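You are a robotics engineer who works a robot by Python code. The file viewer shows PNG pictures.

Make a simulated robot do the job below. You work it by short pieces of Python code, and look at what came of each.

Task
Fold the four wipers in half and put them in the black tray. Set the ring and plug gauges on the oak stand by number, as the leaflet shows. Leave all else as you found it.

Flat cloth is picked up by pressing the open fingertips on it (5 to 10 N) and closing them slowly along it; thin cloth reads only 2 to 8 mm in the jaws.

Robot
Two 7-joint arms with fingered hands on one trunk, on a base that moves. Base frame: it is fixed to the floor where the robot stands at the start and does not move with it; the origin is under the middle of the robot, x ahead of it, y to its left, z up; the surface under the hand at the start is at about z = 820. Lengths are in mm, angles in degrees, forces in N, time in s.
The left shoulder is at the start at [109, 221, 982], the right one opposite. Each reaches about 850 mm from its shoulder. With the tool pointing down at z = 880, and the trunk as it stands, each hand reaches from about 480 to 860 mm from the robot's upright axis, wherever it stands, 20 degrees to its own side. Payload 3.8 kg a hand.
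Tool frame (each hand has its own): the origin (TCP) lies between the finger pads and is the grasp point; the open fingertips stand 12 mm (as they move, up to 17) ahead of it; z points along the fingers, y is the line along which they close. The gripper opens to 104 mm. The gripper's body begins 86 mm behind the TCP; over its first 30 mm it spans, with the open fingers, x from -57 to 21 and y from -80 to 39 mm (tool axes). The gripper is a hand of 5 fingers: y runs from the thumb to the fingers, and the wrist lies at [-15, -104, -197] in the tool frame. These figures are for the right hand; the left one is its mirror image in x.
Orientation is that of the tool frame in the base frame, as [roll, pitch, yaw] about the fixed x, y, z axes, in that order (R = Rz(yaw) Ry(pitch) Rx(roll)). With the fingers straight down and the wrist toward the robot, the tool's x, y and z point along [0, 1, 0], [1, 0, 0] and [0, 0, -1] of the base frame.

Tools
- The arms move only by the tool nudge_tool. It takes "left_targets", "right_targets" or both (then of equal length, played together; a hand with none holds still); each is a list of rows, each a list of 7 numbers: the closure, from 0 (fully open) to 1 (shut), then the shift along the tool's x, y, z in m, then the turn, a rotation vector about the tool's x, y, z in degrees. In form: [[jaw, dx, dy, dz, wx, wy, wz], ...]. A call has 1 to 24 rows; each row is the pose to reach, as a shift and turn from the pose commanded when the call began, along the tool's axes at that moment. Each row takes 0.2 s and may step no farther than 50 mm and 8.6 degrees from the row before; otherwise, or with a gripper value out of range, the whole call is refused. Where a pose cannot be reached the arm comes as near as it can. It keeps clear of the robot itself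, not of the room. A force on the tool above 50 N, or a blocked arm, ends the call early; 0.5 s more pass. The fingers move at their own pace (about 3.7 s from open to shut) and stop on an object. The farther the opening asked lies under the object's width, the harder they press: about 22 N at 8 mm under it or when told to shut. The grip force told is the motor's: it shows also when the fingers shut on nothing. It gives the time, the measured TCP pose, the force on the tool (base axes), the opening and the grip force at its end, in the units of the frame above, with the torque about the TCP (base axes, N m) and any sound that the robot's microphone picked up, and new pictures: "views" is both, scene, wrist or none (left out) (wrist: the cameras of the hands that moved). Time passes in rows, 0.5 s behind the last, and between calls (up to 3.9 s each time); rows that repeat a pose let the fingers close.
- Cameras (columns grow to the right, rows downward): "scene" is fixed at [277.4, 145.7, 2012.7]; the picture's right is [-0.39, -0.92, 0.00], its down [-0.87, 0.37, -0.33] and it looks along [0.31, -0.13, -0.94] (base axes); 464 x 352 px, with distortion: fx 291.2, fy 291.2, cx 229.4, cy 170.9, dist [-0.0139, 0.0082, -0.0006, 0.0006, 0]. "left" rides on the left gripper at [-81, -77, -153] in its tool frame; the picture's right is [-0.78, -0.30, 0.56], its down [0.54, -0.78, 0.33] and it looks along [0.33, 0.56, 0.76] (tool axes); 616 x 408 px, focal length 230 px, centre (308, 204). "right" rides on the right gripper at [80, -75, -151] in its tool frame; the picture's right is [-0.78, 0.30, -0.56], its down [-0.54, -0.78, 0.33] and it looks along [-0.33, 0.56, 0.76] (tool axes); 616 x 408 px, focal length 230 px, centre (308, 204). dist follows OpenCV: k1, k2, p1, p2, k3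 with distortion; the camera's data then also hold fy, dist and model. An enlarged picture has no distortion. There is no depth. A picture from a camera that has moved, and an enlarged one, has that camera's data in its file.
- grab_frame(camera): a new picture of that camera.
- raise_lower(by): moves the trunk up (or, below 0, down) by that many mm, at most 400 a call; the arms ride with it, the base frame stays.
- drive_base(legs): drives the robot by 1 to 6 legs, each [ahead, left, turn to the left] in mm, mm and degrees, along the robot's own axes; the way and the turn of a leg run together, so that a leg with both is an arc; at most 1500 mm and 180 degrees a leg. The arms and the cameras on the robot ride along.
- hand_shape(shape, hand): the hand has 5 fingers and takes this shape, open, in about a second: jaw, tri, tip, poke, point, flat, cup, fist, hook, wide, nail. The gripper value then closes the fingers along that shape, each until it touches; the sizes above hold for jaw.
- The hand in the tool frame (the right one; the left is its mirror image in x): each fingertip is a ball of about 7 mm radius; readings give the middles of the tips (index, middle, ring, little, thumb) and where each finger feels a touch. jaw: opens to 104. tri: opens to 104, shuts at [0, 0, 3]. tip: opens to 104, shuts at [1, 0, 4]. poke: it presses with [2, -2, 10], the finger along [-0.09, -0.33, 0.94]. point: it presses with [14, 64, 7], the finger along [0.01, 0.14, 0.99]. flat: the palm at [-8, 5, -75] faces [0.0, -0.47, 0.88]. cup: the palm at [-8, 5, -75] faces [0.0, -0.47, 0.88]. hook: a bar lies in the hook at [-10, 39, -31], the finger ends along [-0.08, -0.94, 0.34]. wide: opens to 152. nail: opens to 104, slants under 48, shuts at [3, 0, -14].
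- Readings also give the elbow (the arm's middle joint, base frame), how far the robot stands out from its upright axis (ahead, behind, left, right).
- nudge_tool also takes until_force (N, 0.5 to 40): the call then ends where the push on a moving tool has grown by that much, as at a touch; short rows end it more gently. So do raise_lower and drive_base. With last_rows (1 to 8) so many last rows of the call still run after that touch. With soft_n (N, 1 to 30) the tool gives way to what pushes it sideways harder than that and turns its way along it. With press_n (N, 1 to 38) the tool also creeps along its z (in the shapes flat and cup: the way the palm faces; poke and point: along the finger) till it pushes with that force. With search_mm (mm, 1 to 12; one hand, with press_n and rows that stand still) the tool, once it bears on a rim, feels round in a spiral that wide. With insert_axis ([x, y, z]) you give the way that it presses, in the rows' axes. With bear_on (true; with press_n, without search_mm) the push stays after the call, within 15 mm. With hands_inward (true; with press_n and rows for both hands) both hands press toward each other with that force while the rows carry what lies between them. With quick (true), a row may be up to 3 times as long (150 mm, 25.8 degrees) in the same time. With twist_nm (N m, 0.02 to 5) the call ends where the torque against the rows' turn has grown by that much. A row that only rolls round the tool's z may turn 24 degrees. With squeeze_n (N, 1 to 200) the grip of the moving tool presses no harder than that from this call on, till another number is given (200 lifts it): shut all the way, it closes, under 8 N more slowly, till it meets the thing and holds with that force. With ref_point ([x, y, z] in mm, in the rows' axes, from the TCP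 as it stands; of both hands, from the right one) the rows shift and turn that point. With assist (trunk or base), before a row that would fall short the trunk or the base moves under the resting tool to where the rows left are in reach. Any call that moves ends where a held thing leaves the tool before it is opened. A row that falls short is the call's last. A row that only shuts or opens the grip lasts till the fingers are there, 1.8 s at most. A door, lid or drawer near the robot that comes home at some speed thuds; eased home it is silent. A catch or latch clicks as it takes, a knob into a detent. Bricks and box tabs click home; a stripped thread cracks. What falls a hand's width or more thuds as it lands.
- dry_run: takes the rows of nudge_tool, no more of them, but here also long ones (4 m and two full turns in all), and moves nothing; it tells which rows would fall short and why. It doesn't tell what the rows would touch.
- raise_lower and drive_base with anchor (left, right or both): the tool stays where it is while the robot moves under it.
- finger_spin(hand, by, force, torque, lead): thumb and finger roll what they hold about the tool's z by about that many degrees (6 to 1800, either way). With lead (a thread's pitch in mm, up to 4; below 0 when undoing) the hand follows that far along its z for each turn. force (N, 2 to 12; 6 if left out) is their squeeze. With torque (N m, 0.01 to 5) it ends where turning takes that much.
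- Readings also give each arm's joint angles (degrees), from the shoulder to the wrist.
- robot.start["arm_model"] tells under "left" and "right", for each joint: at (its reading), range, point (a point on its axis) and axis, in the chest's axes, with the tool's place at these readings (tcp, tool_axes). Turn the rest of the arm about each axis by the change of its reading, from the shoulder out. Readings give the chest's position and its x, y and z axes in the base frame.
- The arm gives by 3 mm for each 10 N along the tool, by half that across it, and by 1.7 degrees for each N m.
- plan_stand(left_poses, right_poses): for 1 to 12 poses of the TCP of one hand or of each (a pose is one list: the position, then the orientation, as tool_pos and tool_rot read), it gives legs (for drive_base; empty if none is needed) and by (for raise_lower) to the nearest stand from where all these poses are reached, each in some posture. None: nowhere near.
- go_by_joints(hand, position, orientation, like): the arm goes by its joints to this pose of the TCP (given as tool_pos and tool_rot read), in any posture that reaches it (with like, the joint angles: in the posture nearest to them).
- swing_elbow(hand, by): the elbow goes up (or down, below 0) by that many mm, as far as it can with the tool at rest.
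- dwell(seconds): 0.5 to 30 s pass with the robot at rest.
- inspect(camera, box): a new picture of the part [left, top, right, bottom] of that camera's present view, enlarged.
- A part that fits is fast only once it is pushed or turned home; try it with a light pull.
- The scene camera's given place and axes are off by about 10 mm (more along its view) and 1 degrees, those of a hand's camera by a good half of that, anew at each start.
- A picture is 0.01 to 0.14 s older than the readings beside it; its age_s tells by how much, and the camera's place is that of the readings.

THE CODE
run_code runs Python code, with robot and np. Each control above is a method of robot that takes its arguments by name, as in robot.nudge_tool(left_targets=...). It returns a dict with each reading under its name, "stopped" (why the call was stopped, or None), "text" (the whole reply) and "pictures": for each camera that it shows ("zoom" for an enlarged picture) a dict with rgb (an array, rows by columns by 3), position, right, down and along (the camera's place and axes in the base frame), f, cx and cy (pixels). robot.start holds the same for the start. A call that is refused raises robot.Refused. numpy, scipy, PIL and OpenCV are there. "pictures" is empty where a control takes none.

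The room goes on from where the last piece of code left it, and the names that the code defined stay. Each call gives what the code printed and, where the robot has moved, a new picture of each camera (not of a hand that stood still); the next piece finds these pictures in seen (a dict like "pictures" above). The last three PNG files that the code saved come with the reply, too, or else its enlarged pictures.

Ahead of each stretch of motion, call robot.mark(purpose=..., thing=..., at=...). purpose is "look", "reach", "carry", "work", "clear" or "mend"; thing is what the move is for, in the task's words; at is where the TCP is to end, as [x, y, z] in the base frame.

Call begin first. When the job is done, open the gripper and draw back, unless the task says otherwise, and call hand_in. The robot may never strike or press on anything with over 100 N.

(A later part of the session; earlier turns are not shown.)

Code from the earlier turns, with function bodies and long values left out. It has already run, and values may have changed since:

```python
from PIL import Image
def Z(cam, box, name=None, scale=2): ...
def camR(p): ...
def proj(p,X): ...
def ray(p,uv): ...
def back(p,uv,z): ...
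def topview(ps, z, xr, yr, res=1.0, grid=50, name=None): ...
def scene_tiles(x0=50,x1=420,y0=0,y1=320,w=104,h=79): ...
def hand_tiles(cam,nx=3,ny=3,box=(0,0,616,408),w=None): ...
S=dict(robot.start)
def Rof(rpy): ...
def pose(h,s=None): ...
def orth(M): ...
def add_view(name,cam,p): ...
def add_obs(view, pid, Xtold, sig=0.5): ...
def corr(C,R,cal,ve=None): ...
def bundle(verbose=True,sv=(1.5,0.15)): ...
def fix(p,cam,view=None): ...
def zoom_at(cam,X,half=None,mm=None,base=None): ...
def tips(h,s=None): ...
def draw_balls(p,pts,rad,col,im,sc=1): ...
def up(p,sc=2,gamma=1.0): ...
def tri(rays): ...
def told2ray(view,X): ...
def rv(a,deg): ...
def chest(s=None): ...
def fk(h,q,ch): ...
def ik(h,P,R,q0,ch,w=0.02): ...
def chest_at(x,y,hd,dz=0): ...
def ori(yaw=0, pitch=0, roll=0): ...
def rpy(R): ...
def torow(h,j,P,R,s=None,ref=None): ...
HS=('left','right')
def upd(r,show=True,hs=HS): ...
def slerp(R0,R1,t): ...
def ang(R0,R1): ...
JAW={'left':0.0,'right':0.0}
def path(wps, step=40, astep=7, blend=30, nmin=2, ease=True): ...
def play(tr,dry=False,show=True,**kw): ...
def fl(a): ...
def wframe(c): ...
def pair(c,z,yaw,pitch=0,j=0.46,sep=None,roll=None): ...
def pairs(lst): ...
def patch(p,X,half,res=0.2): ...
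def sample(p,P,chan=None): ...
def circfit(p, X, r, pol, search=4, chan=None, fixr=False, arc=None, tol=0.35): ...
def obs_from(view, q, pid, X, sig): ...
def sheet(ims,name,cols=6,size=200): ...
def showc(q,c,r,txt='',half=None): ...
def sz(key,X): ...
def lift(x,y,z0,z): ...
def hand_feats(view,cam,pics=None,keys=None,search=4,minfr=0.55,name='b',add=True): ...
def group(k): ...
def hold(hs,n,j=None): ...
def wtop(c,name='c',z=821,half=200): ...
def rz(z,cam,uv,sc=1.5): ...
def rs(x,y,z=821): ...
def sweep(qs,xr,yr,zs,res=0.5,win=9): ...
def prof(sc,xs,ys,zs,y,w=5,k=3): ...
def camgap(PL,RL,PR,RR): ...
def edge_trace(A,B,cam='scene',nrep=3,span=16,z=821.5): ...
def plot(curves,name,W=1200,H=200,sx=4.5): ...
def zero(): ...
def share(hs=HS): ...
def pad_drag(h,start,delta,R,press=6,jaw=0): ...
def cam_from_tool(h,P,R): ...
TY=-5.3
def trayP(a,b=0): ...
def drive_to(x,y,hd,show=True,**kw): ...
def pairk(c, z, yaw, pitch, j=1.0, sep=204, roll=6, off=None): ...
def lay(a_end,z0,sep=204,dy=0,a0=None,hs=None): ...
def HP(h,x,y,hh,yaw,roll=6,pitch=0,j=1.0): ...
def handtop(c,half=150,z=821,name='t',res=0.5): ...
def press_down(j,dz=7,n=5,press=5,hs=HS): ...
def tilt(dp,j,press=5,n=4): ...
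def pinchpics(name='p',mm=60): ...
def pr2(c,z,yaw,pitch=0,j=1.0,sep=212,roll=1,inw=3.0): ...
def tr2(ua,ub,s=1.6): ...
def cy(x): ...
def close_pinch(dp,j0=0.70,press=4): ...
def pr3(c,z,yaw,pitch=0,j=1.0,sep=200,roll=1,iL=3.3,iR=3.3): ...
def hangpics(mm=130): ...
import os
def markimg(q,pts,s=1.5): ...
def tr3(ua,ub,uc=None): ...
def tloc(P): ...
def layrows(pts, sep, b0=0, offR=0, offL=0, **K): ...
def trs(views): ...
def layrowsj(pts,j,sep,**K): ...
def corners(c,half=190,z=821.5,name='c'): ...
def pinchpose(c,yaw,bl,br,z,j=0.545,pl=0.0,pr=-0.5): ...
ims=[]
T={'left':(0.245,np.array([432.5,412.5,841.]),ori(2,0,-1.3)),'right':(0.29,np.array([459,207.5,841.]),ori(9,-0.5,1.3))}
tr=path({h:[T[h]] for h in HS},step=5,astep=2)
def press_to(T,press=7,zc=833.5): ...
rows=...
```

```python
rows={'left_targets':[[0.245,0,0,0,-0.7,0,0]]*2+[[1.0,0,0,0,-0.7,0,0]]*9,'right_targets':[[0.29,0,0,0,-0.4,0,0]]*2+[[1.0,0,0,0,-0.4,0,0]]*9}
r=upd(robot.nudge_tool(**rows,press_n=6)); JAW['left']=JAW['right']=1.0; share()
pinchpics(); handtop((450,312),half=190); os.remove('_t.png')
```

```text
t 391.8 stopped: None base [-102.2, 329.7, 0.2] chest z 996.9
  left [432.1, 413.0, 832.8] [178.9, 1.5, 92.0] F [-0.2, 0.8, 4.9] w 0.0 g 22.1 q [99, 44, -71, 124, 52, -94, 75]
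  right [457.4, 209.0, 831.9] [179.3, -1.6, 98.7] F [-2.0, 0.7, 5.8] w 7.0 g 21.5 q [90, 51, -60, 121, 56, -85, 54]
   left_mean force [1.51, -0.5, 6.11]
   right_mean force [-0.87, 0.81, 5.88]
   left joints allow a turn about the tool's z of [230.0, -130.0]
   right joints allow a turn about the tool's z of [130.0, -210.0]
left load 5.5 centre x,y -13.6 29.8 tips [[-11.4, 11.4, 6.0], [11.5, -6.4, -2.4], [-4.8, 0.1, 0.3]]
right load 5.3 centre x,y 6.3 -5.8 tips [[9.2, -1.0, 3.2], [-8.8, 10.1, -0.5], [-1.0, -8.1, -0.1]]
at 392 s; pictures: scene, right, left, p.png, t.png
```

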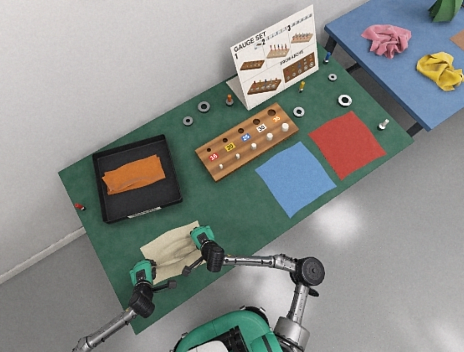

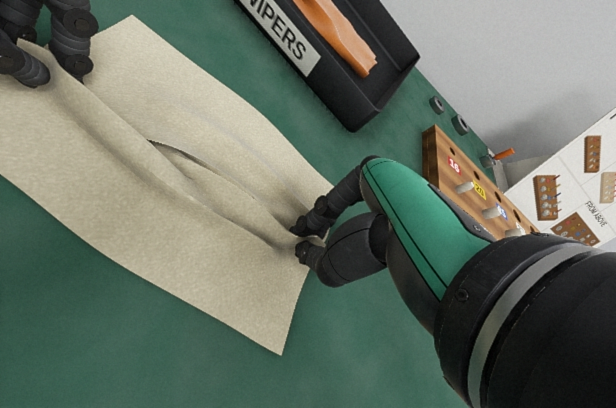

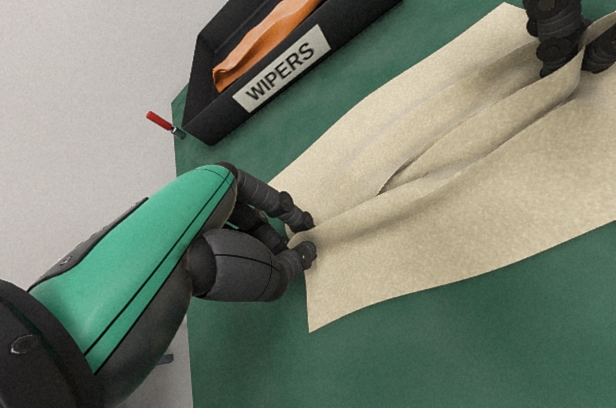

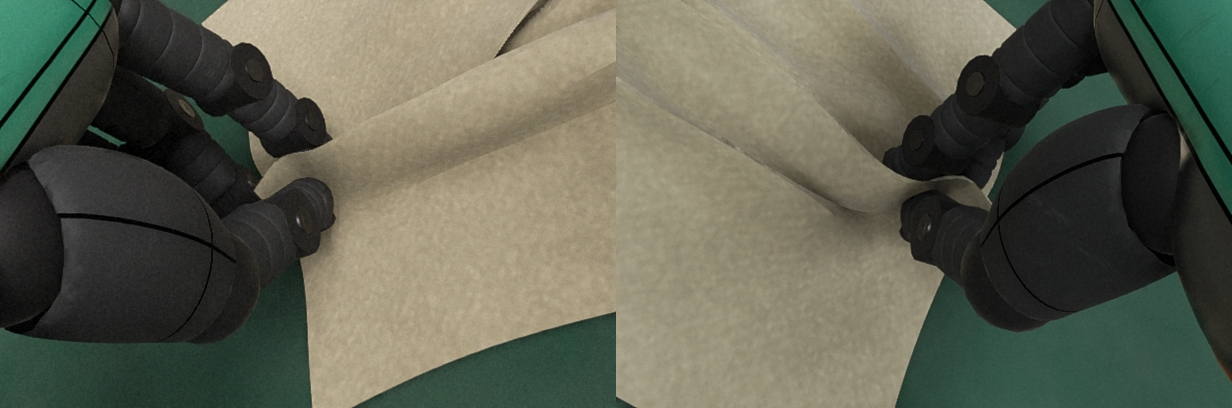

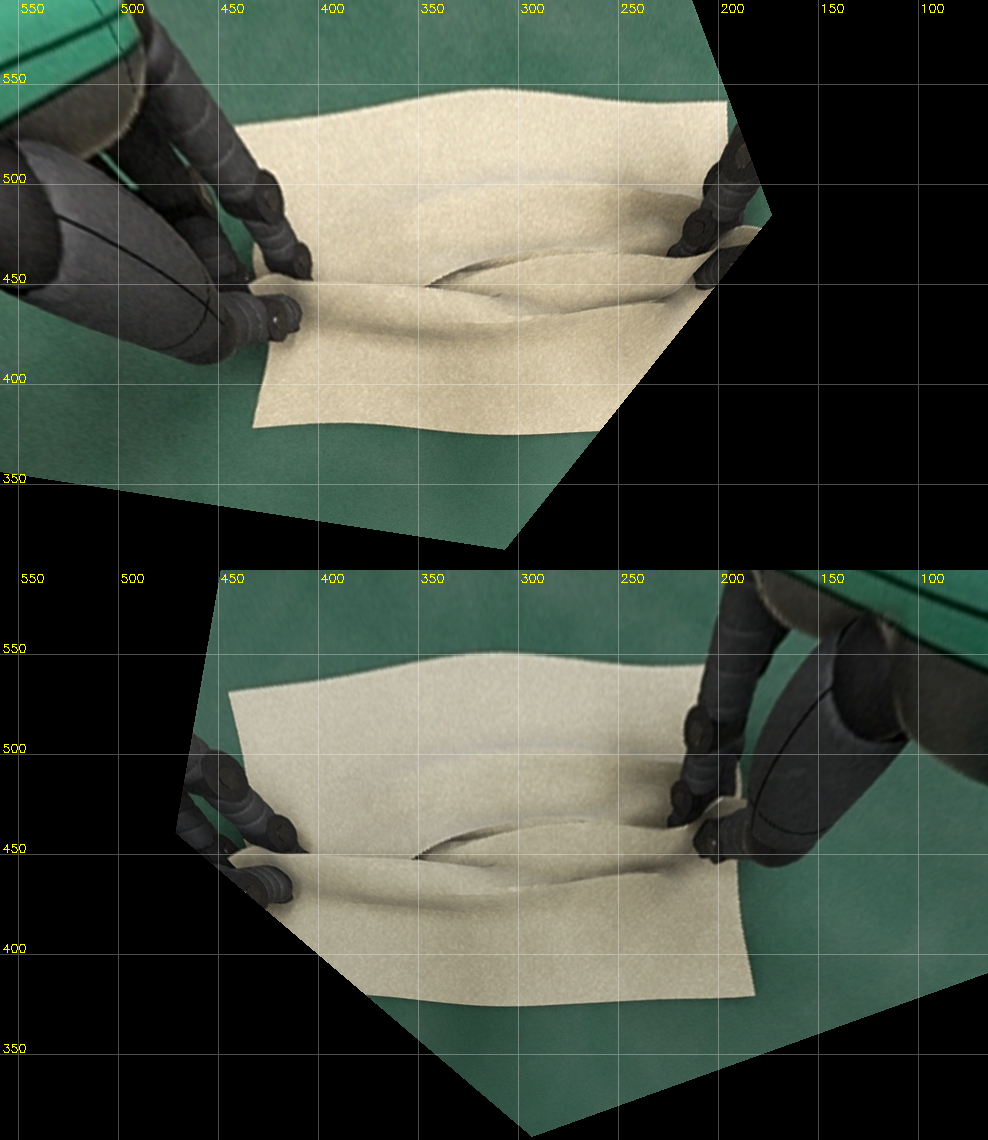

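```python
robot.mark(purpose='work',thing='cream wiper',at=[480,215,1000])
K=dict(sep=205,roll=1.5,iL=4.5,iR=3)
tr=path(pairs([pr3((445,311),880,7,0.5,**K),pr3((455,315),950,5,3,**K),pr3((480,325),1005,2,8,**K)]),step=24,astep=5,blend=25)
print(len(tr['left']),min(round(camgap(a[1],a[2],b[1],b[2])) for a,b in zip(tr['left'],tr['right'])))
r=play(tr); print(S['right_fingertips'],S['left_fingertips'])
za,zb=hangpics(mm=130)
```

```text
10 19
t 394.4 stopped: None base [-102.2, 329.7, 0.2] chest z 996.5
  left [478.0, 426.7, 1000.8] [172.5, 1.5, 87.2] F [0.0, -0.6, -0.7] w 0.0 g 21.8 q [114, 39, -59, 109, 63, -99, 58]
  right [485.4, 221.7, 1001.9] [172.3, -1.4, 95.3] F [0.2, 0.8, 0.2] w 5.1 g 21.7 q [110, 40, -54, 108, 62, -99, 52]
   left joints allow a turn about the tool's z of [140.0, -130.0]
   right joints allow a turn about the tool's z of [130.0, -140.0]
[[9.2, -1.0, 3.2], [-8.8, 10.1, -0.5], [-25.0, -3.4, -65.9], [-37.5, -5.4, -70.5], [-3.5, -7.1, 0.2]] [[-1.3, 13.1, 6.3], [9.2, -8.3, -2.8], [24.6, -4.1, -65.6], [37.0, -4.8, -70.7], [-0.8, -0.4, -0.1]]
at 396 s; pictures: scene, right, left, p.png, s.png
```

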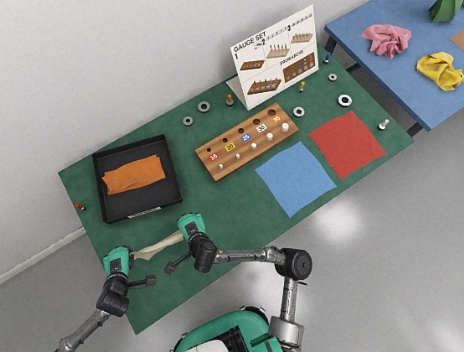

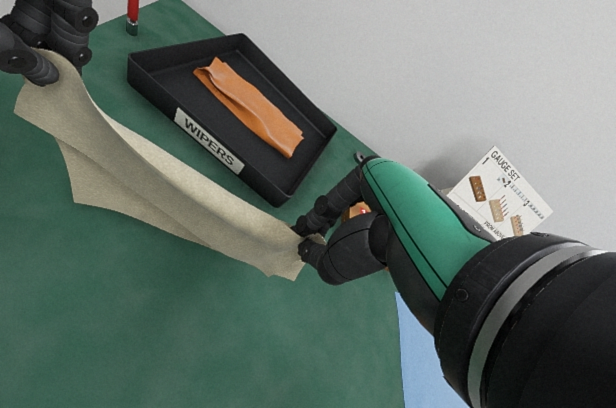

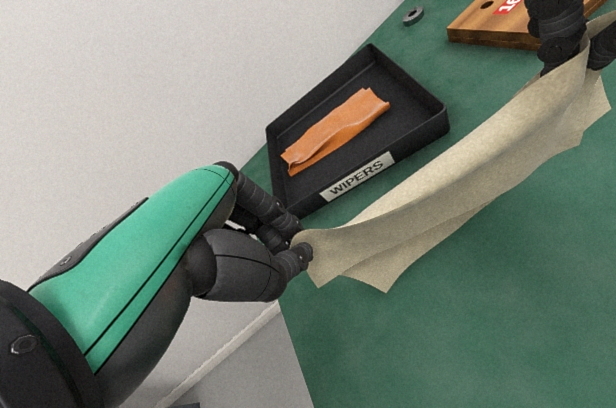

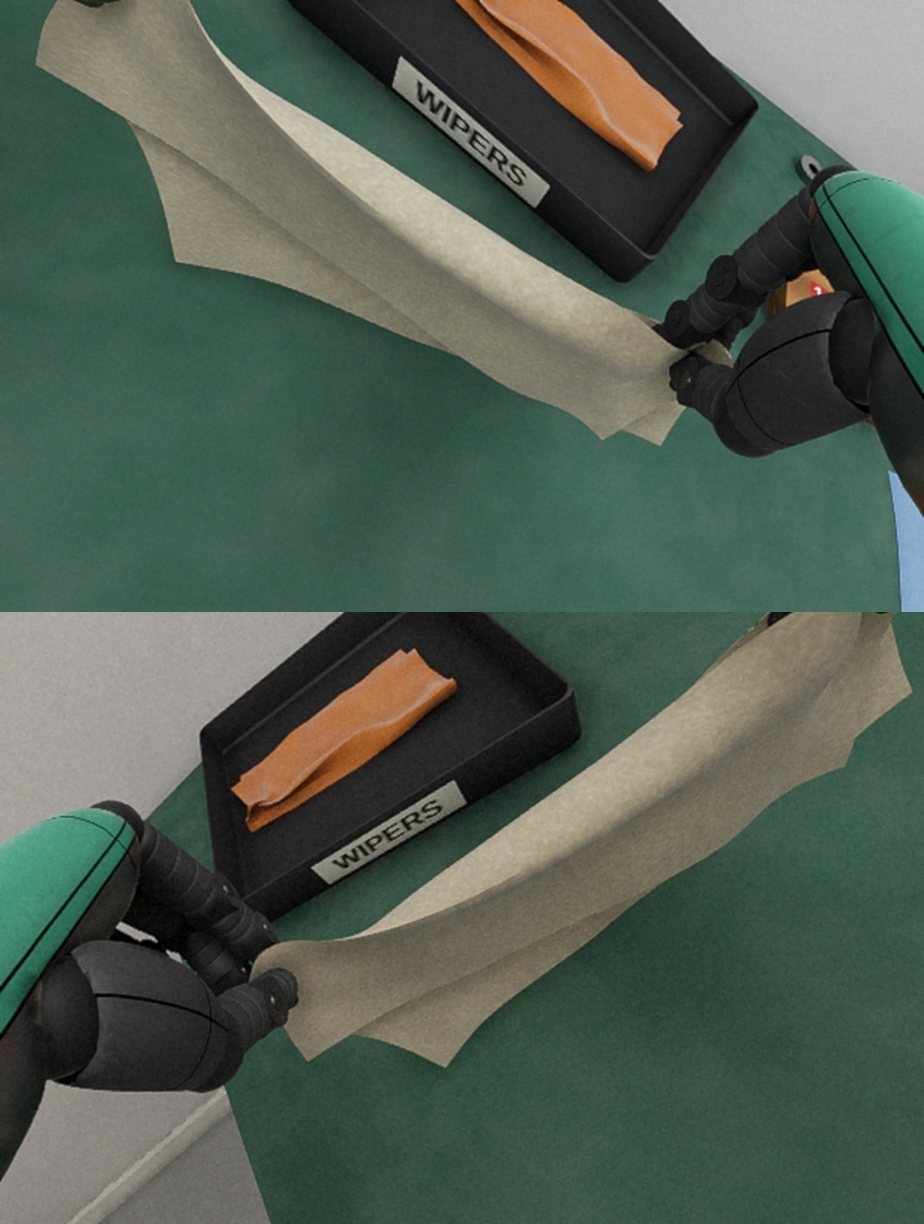

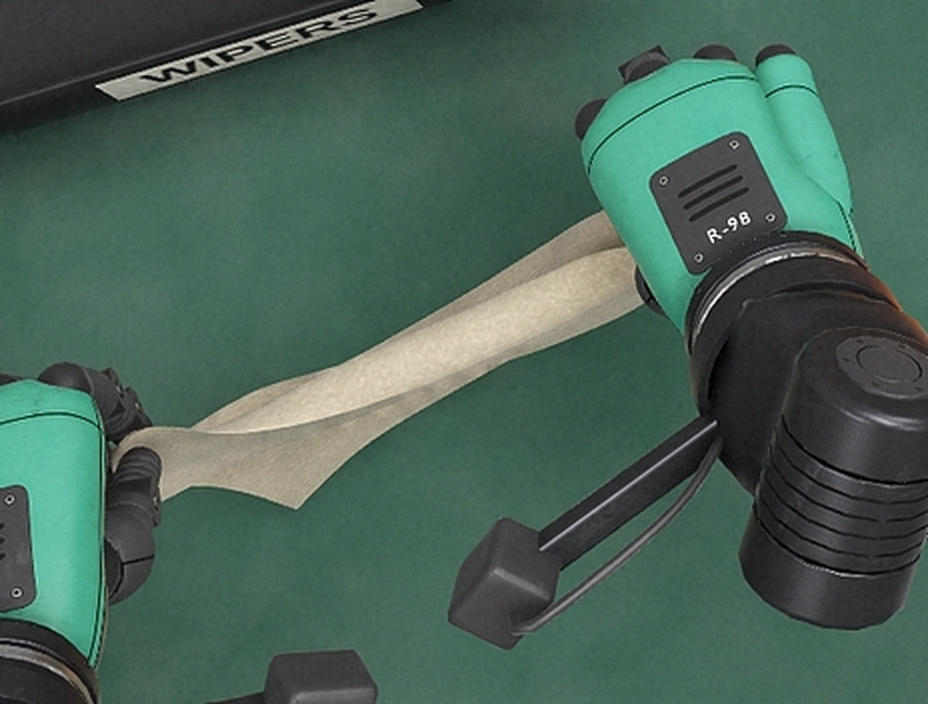

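```python
for nm,ua,ub in [('near-left',(37,63),(309,448)),('far-left',(176,261),(445,455)),('R1',(603,439),(845,155)),('R2',(660,446),(911,80))]:
    X,e=tr3(ua,ub); print(nm,X.round(1),np.round(e,1))
```

```text
near-left [472.6 452.9 944.1] [1. 1.]
far-left [472.1 418.5 848.3] [1.3 1.3]
R1 [488.6 204.8 897.6] [0.3 0.3]
R2 [496.7 177.6 909.6] [0.5 0.5]
at 396 s; pictures: none, as the robot has not moved
```

```python
robot.mark(purpose='carry',thing='cream wiper',at=[603,222,1002])
r=drive_to(15,335,0)
for h in HS: print(h,tloc(pose(h)[0]))
def lr(L,Rr_,sepmax=203,b0=0,jl=1.0,jr=1.0,iw=5,roll=2):
    # L,R: (a,z,pitch) per hand; lateral spacing chosen to keep the 3D distance
    d=np.sqrt(sepmax**2-(L[0]-Rr_[0])**2-(L[1]-Rr_[1])**2)
    return {'left':(jl,np.append(trayP(L[0],b0+d/2),L[1]),ori(TY-iw,L[2],-roll)),'right':(jr,np.append(trayP(Rr_[0],b0-d/2),Rr_[1]),ori(TY+iw,Rr_[2],roll))}
W=[lr((-205,985,-4),(-205,950,-4)),lr((-150,955,-8),(-155,925,-8)),lr((-85,905,-6),(-105,892,-8)),lr((-30,882,-3),(-62,876,-8)),lr((6,868,0),(-32,850,-8))]
tr=path(pairs(W),step=22,astep=5,blend=14)
print(len(tr['left']),[round(camgap(a[1],a[2],b[1],b[2])) for a,b in zip(tr['left'],tr['right'])],[round(np.linalg.norm(a[1]-b[1])) for a,b in zip(tr['left'],tr['right'])])
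play(tr,dry=True)
```

```text
t 397.8 stopped: None base [20.3, 334.6, -0.2] chest z 996.5
  left [596.5, 429.5, 1000.0] [172.6, 1.4, 87.1] F [-0.1, -0.5, -0.8] w 0.0 g 22.8 q [114, 39, -60, 109, 63, -99, 58]
  right [603.2, 224.7, 1001.2] [172.4, -1.4, 95.1] F [0.2, 0.8, 0.3] w 5.1 g 21.6 q [110, 39, -54, 108, 62, -99, 52]
left [-216.6   44.7]
right [-191.  -158.6]
17 [21, 21, 23, 26, 28, 27, 26, 24, 23, 22, 22, 21, 21, 21, 20, 20, 20] [204, 203, 203, 203, 203, 203, 203, 203, 203, 203, 203, 203, 203, 203, 203, 203, 203]
['every row is in reach']
at 398 s; pictures: scene, right, left
```

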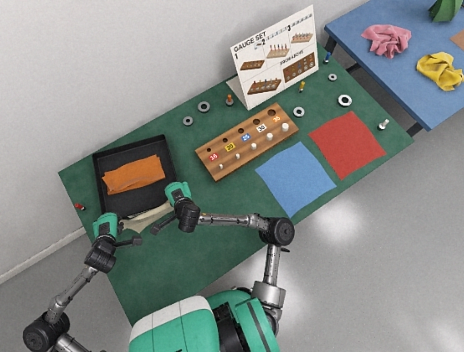

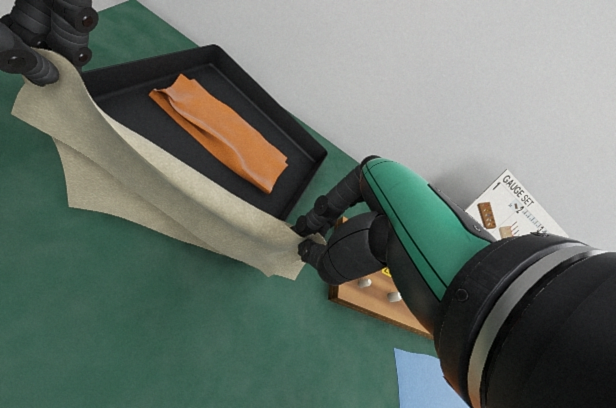

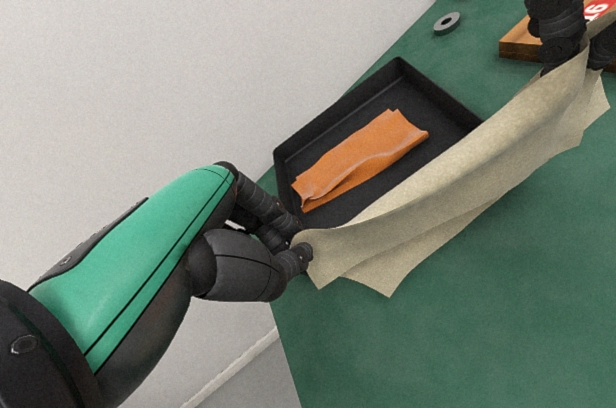

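```python
W=[lr((-205,985,-4),(-205,950,-4),b0=-5),lr((-150,955,-8),(-155,925,-8),b0=4),lr((-85,905,-6),(-105,892,-8),b0=4),lr((-30,882,-3),(-62,876,-8),b0=4),lr((6,868,0),(-32,851,-8),b0=4)]
tr=path(pairs(W),step=22,astep=5,blend=14)
robot.mark(purpose='carry',thing='cream wiper',at=[round(a) for a in tr['right'][-1][1]])
r=play(tr)
b_=robot.grab_frame(camera='scene')['pictures']['scene']; _=wtop((808,365),'c',half=190,z=826)
handtop((740,372),half=160,z=826); os.remove('_t.png')
```

```text
t 402.5 stopped: None base [20.0, 334.6, -0.2] chest z 996.6
  left [821.8, 467.2, 868.3] [-179.9, 2.1, 79.6] F [0.0, -0.6, -0.6] w 0.0 g 21.6 q [109, 14, -63, 38, 62, -69, 12]
  right [766.7, 273.4, 852.3] [-172.2, -2.3, 89.6] F [0.2, 1.1, 0.6] w 5.1 g 21.6 q [107, 10, -65, 50, 56, -81, 36]
   left joints allow a turn about the tool's z of [20.0, -40.0]
   right joints allow a turn about the tool's z of [40.0, -50.0]
at 403 s; pictures: scene, right, left, c.png, t.png
```

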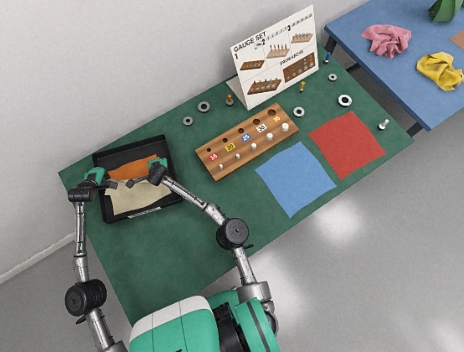

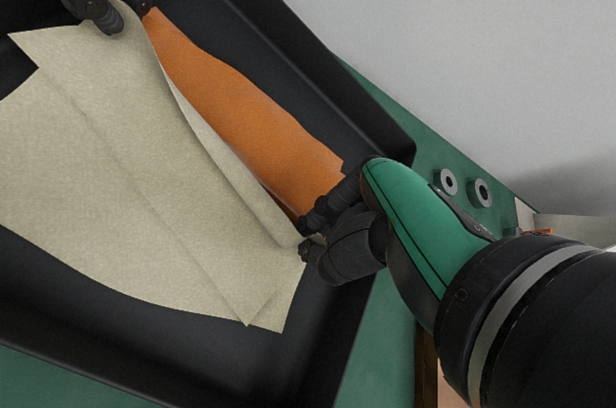

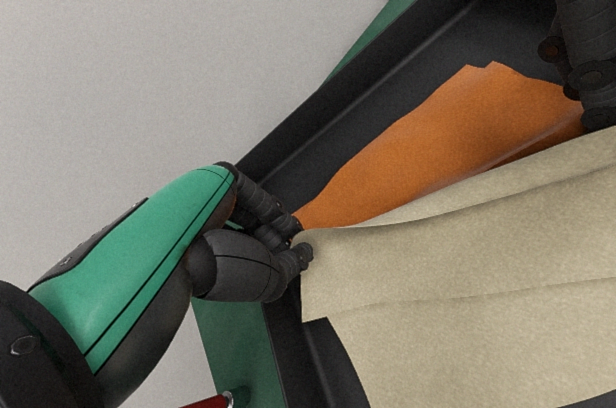

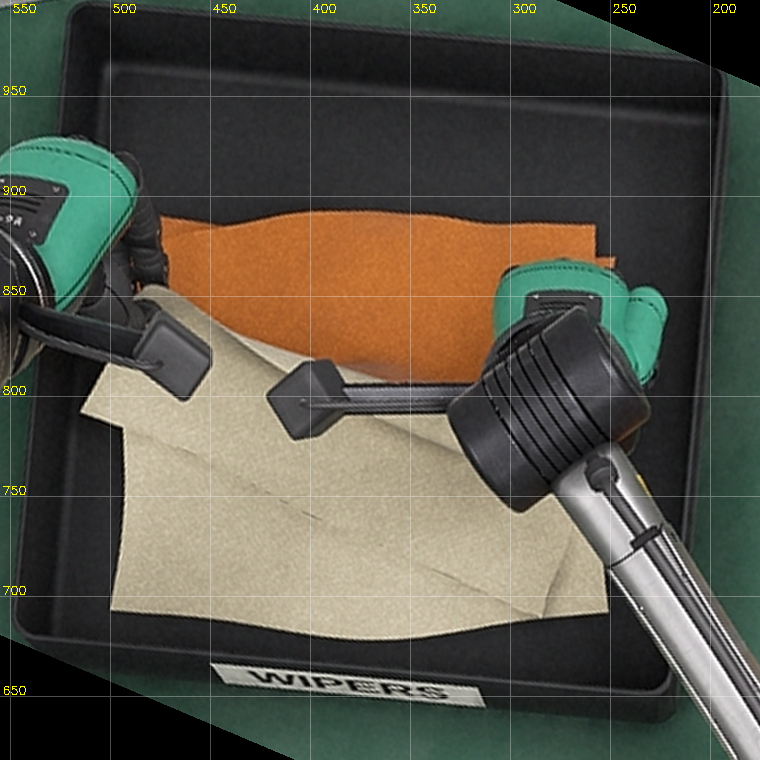

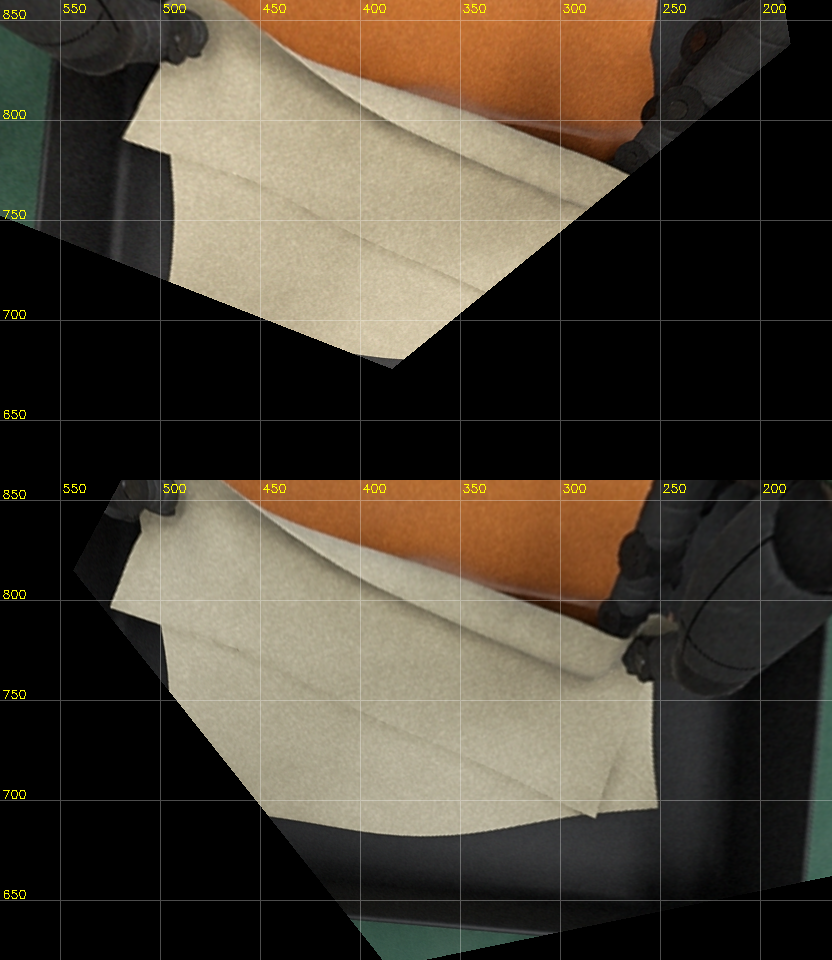

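```python
pr,Rr=pose('right')
def Lp(x,z,yaw,pit,sep=202):
    y=pr[1]+np.sqrt(sep**2-(x-pr[0])**2-(z-pr[2])**2); return (1.0,np.array([x,y,z]),ori(yaw,pit,-2))
wp={'left':[Lp(795,890,-7,-8),Lp(755,886,0,-18),Lp(741,862,3,-16),Lp(746,845,3,-12)],
    'right':[(1.0,pr+[0,0,dz],ori(yw,-8,2.3)) for dz,yw in ((3,3),(3,10),(0,13),(-4,13))]}
tr=path(wp,step=14,astep=4,blend=8)
robot.mark(purpose='work',thing='cream wiper',at=[round(a) for a in tr['left'][-1][1]])
gaps=[round(camgap(a[1],a[2],b[1],b[2])) for a,b in zip(tr['left'],tr['right'])]; print(len(gaps),gaps)
play(tr,dry=True)
```

```text
11 [21, 22, 26, 29, 32, 34, 34, 28, 25, 22, 22]
['every row is in reach']
at 403 s; pictures: scene
```

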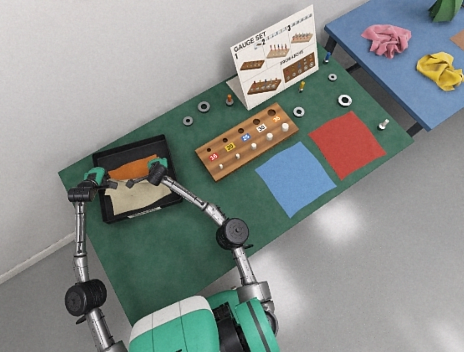

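```python
r=play(tr)
b_=robot.grab_frame(camera='scene')['pictures']['scene']; _=wtop((808,365),'c',half=190,z=826)
handtop((740,372),half=160,z=826); os.remove('_t.png')
```

```text
t 405.2 stopped: None base [20.0, 334.6, -0.2] chest z 996.3
  left [746.5, 473.2, 846.1] [-168.4, 2.0, 93.5] F [-0.1, -0.7, 2.2] w 0.0 g 21.7 q [106, 23, -67, 60, 62, -85, 37]
  right [766.2, 272.4, 848.4] [-171.8, -1.8, 102.2] F [0.1, 1.4, 0.4] w 5.1 g 21.7 q [106, 10, -63, 48, 60, -79, 21]
   left joints allow a turn about the tool's z of [60.0, -50.0]
   right joints allow a turn about the tool's z of [50.0, -30.0]
at 405 s; pictures: scene, right, left, c.png, t.png
```

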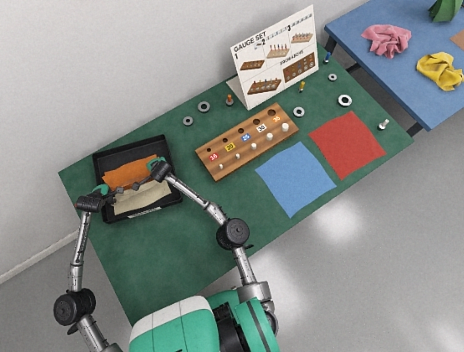

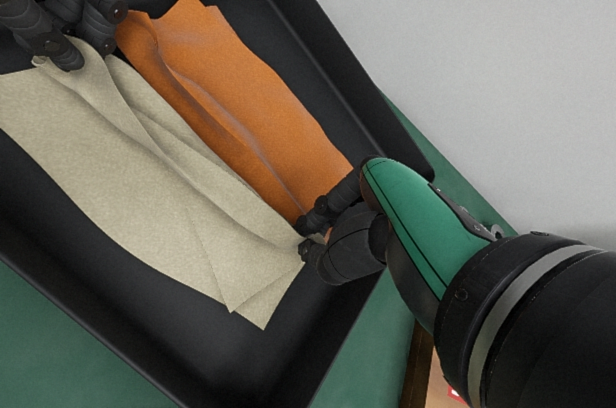

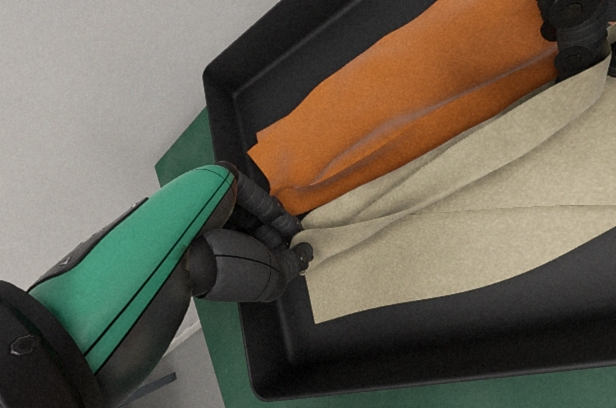

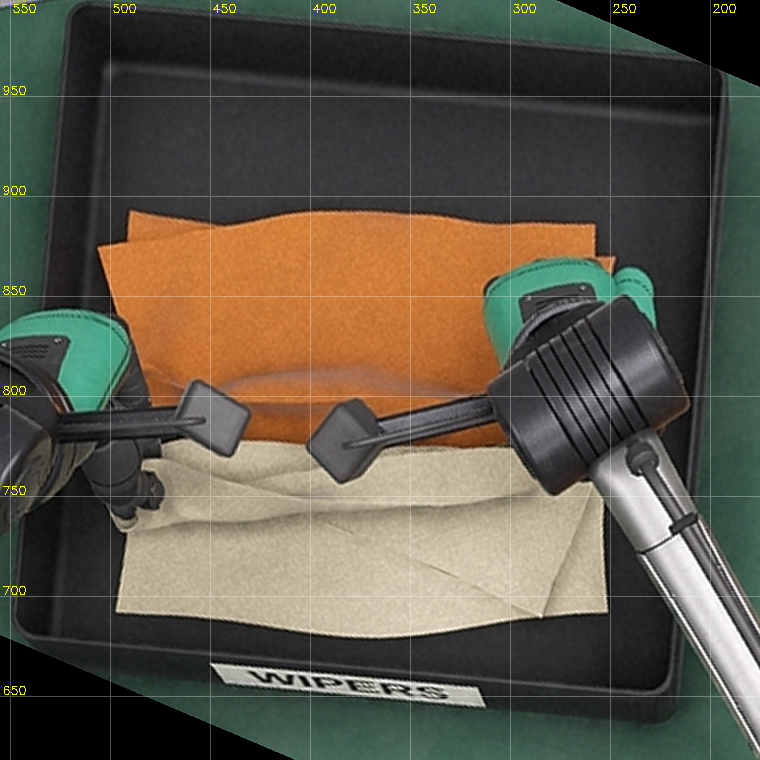

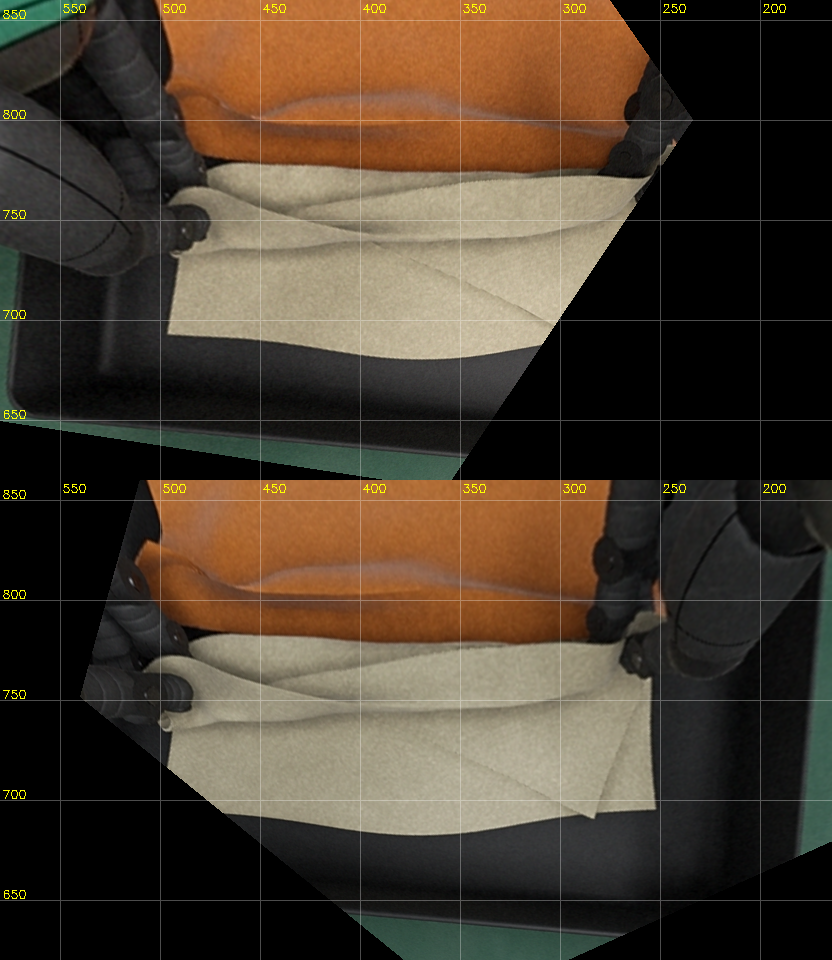

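```python
def two(xl,zl,pl_,xr,zr,pr_,yr=272.4,sep=202,yawL=3,yawR=11):
    y=yr+np.sqrt(sep**2-(xl-xr)**2-(zl-zr)**2)
    return {'left':(1.0,np.array([xl,y,zl]),ori(yawL,pl_,-2)),'right':(1.0,np.array([xr,yr,zr]),ori(yawR,pr_,2.3))}
tr=path(pairs([two(738,882,-12,748,895,-8,yawL=0,yawR=9),two(690,903,-12,698,930,-8,yawL=-3,yawR=7)]),step=16,astep=4,blend=14)
robot.mark(purpose='mend',thing='cream wiper',at=[round(a) for a in tr['left'][-1][1]])
gaps=[round(camgap(a[1],a[2],b[1],b[2])) for a,b in zip(tr['left'],tr['right'])]; print(len(gaps),gaps)
r=play(tr)
za,zb=hangpics(mm=120)
```

```text
9 [19, 19, 20, 20, 21, 21, 22, 22, 22]
t 407.6 stopped: None base [20.0, 334.6, -0.2] chest z 996.6
  left [690.0, 473.4, 902.1] [-167.6, 1.9, 87.6] F [0.1, -0.8, -0.5] w 0.0 g 22.3 q [109, 31, -64, 76, 68, -93, 38]
  right [698.4, 272.4, 929.4] [-171.9, -2.5, 97.1] F [0.1, 1.5, 0.0] w 5.1 g 21.8 q [110, 20, -61, 70, 62, -93, 37]
   left joints allow a turn about the tool's z of [80.0, -80.0]
   right joints allow a turn about the tool's z of [70.0, -70.0]
at 408 s; pictures: scene, right, left, p.png, s.png
```

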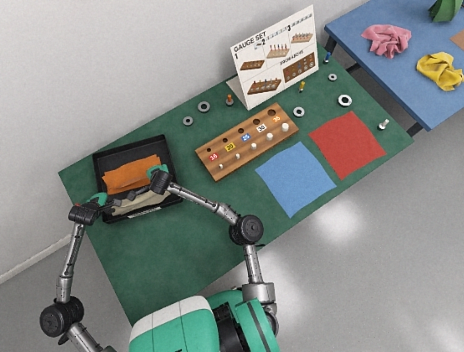

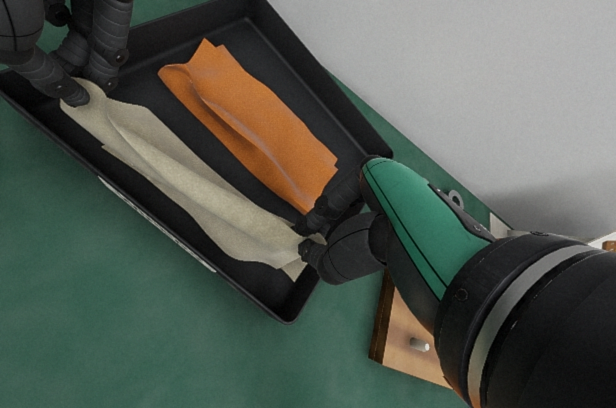

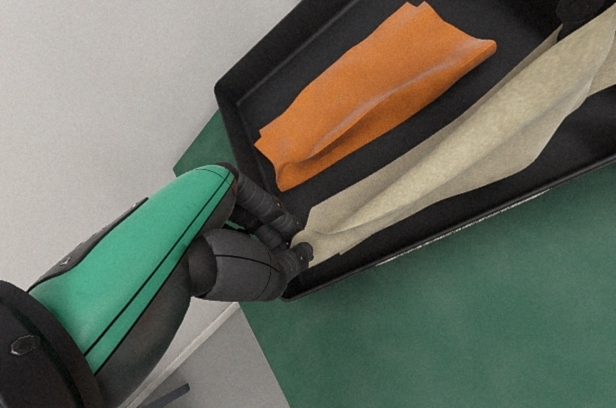

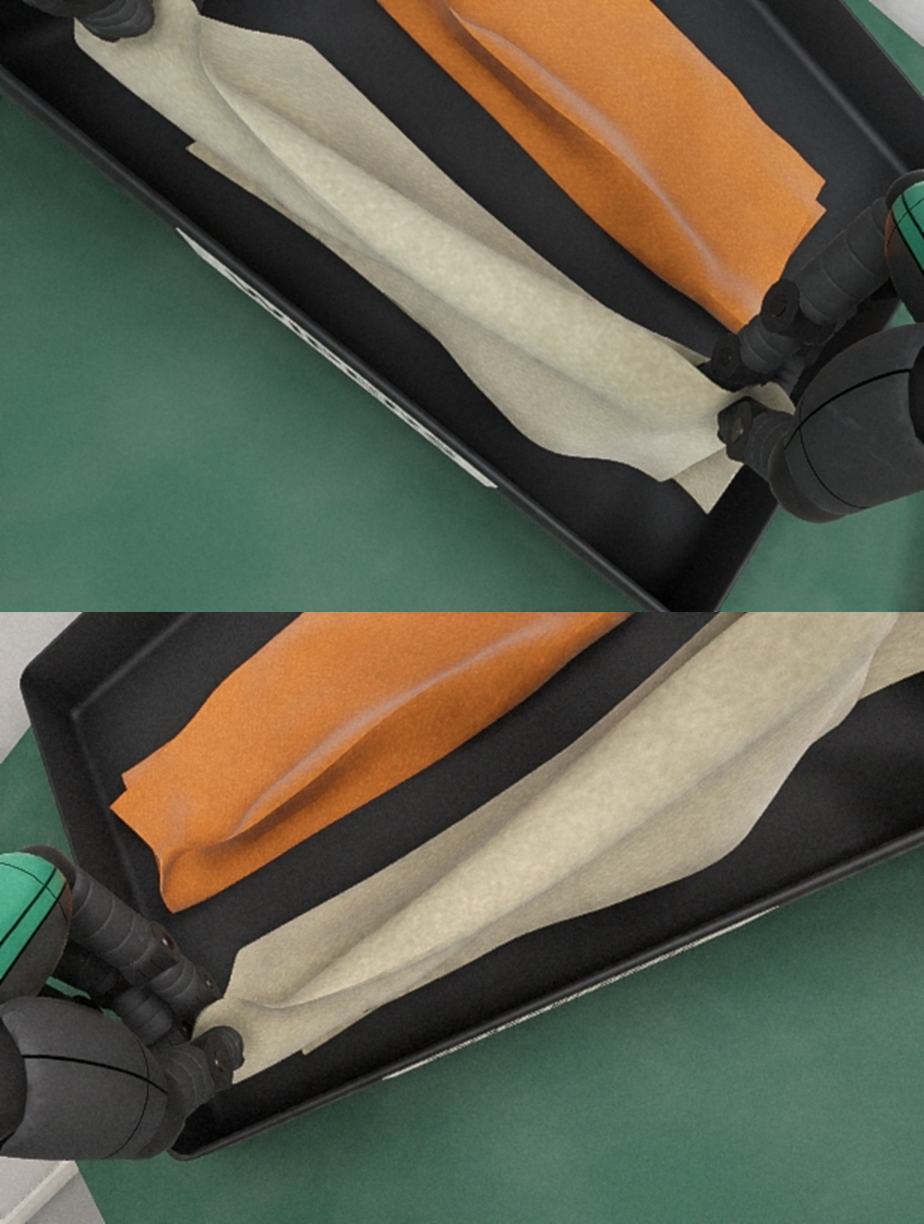

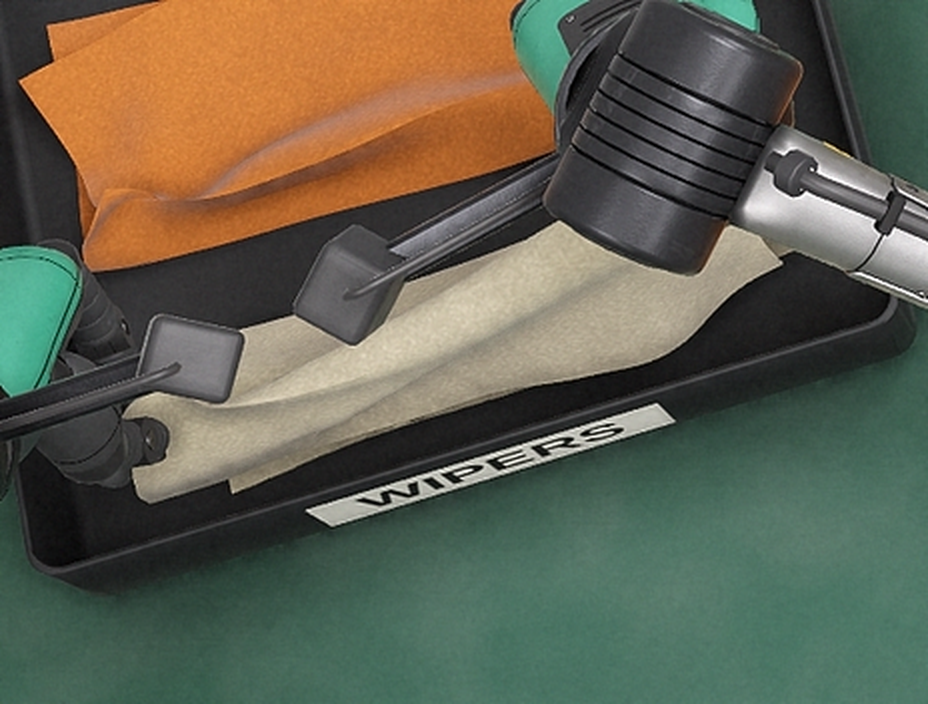

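```python
for nm,ua,ub in [('flap',(78,45),(232,473)),('bl',(186,148),(304,443)),('foldL',(312,42),(243,337)),('hemmid',(540,452),(730,250))]:
    X,e=tr3(ua,ub); print(nm,X.round(1),np.round(e,1))
b_=robot.grab_frame(camera='scene')['pictures']['scene']
ims=[zoom_at('right',[690,480,870],mm=45)['rgb'],zoom_at('left',[690,480,870],mm=45)['rgb'],zoom_at('scene',[690,480,870],mm=50,base=b_)['rgb'],zoom_at('right',[690,270,850],mm=50)['rgb']]
ims=[np.array(Image.fromarray(i).resize((616,408))) for i in ims]
Image.fromarray(np.vstack([np.hstack(ims[:2]),np.hstack(ims[2:])])).save('z.png')
```

```text
flap [682.2 491.1 871.5] [1. 1.]
bl [684.2 471.7 829.7] [1.1 1.1]
foldL [738.2 467.2 849. ] [2.2 2.2]
hemmid [665.1 303.6 837.4] [2. 2.]
at 408 s; pictures: z.png
```

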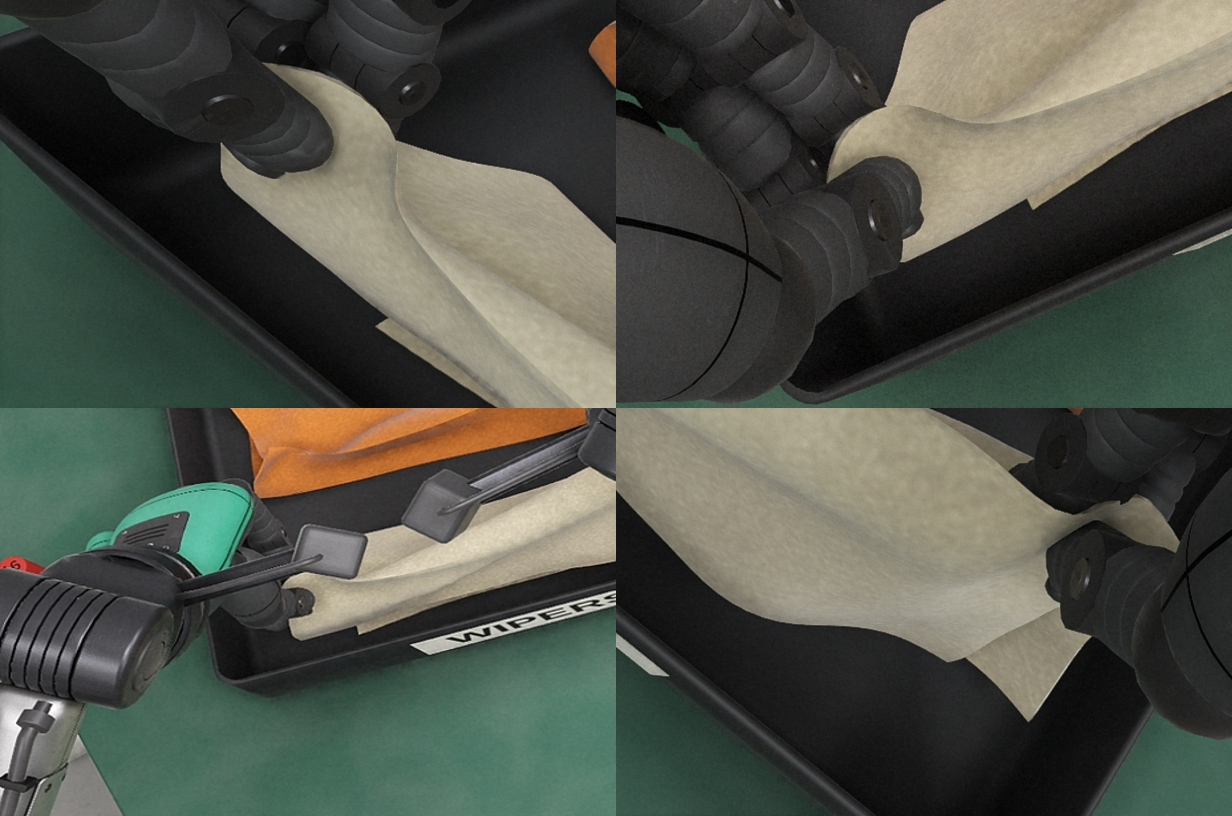

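```python
def swing(EL,RLn,ER,RRn,L1=None,n=6,arc=0,jl=1.0,jr=1.0):
    pl,Rl=pose('left'); pr,Rr=pose('right'); EL=np.array(EL,float); ER=np.array(ER,float)
    d0=(pr-pl); d1=ER-EL; c0=(pl+pr)/2; c1=(EL+ER)/2; L0=np.linalg.norm(d0); L1=np.linalg.norm(d1)
    wp={'left':[],'right':[]}
    for t in np.linspace(0,1,n+1)[1:]:
        d=(1-t)*d0/L0+t*d1/L1; d=d/np.linalg.norm(d)*(L0+(L1-L0)*t); c=(1-t)*c0+t*c1+[0,0,arc*np.sin(np.pi*t)]
        wp['left'].append((jl,c-d/2,slerp(Rl,RLn,t))); wp['right'].append((jr,c+d/2,slerp(Rr,RRn,t)))
    return wp
def gapinfo(tr): print(len(tr['left']),'gap',[round(camgap(a[1],a[2],b[1],b[2])) for a,b in zip(tr['left'],tr['right'])])
wp=swing((660,385,962),ori(0,0,-55),(660,305,1135),ori(12,5,-18),arc=30)
tr=path(wp,step=24,astep=6,blend=5); gapinfo(tr)
robot.mark(purpose='mend',thing='cream wiper',at=[660,385,962])
play(tr,dry=True)
```

```text
13 gap [27, 32, 39, 47, 54, 62, 71, 79, 88, 95, 102, 107, 109]
['every row is in reach']
at 408 s; pictures: scene
```

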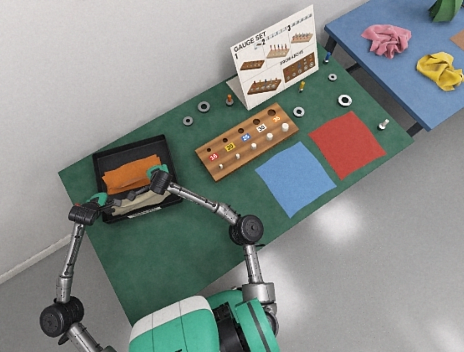

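```python
print([int(P[2]) for j,P,R in tr['left']])
r=play(tr,show=False)
pl,Rl=pose('left')
tr2_={'left':[(0.6,pl,Rl)]+[(0.35,pl-Rl[:,2]*d,Rl) for d in (8,22,40,58,72,80)]}
r=play(tr2_)
c=[660,340,990]
za=fix(zoom_at('right',c,mm=110),'right'); zb=fix(zoom_at('left',c,mm=140),'left')
Image.fromarray(np.vstack([markimg(za,{}),markimg(zb,{})])).save('p.png')
b_=robot.grab_frame(camera='scene')['pictures']['scene']; zc=fix(zoom_at('scene',c,mm=100,base=b_),'scene'); Image.fromarray(markimg(zc,{},2)).save('s.png')
```

```text
[905, 912, 922, 930, 939, 945, 952, 956, 959, 960, 961, 961, 962]
t 414.7 stopped: None base [20.0, 334.6, -0.2] chest z 997.5
  left [659.9, 450.0, 1007.7] [179.8, 55.1, 89.8] F [0.2, -0.4, -1.0] w 68.6 g 0.1 q [87, 48, -36, 98, 86, -64, 58]
   left joints allow a turn about the tool's z of [120.0, -110.0]
at 415 s; pictures: scene, right, left, p.png, s.png
```

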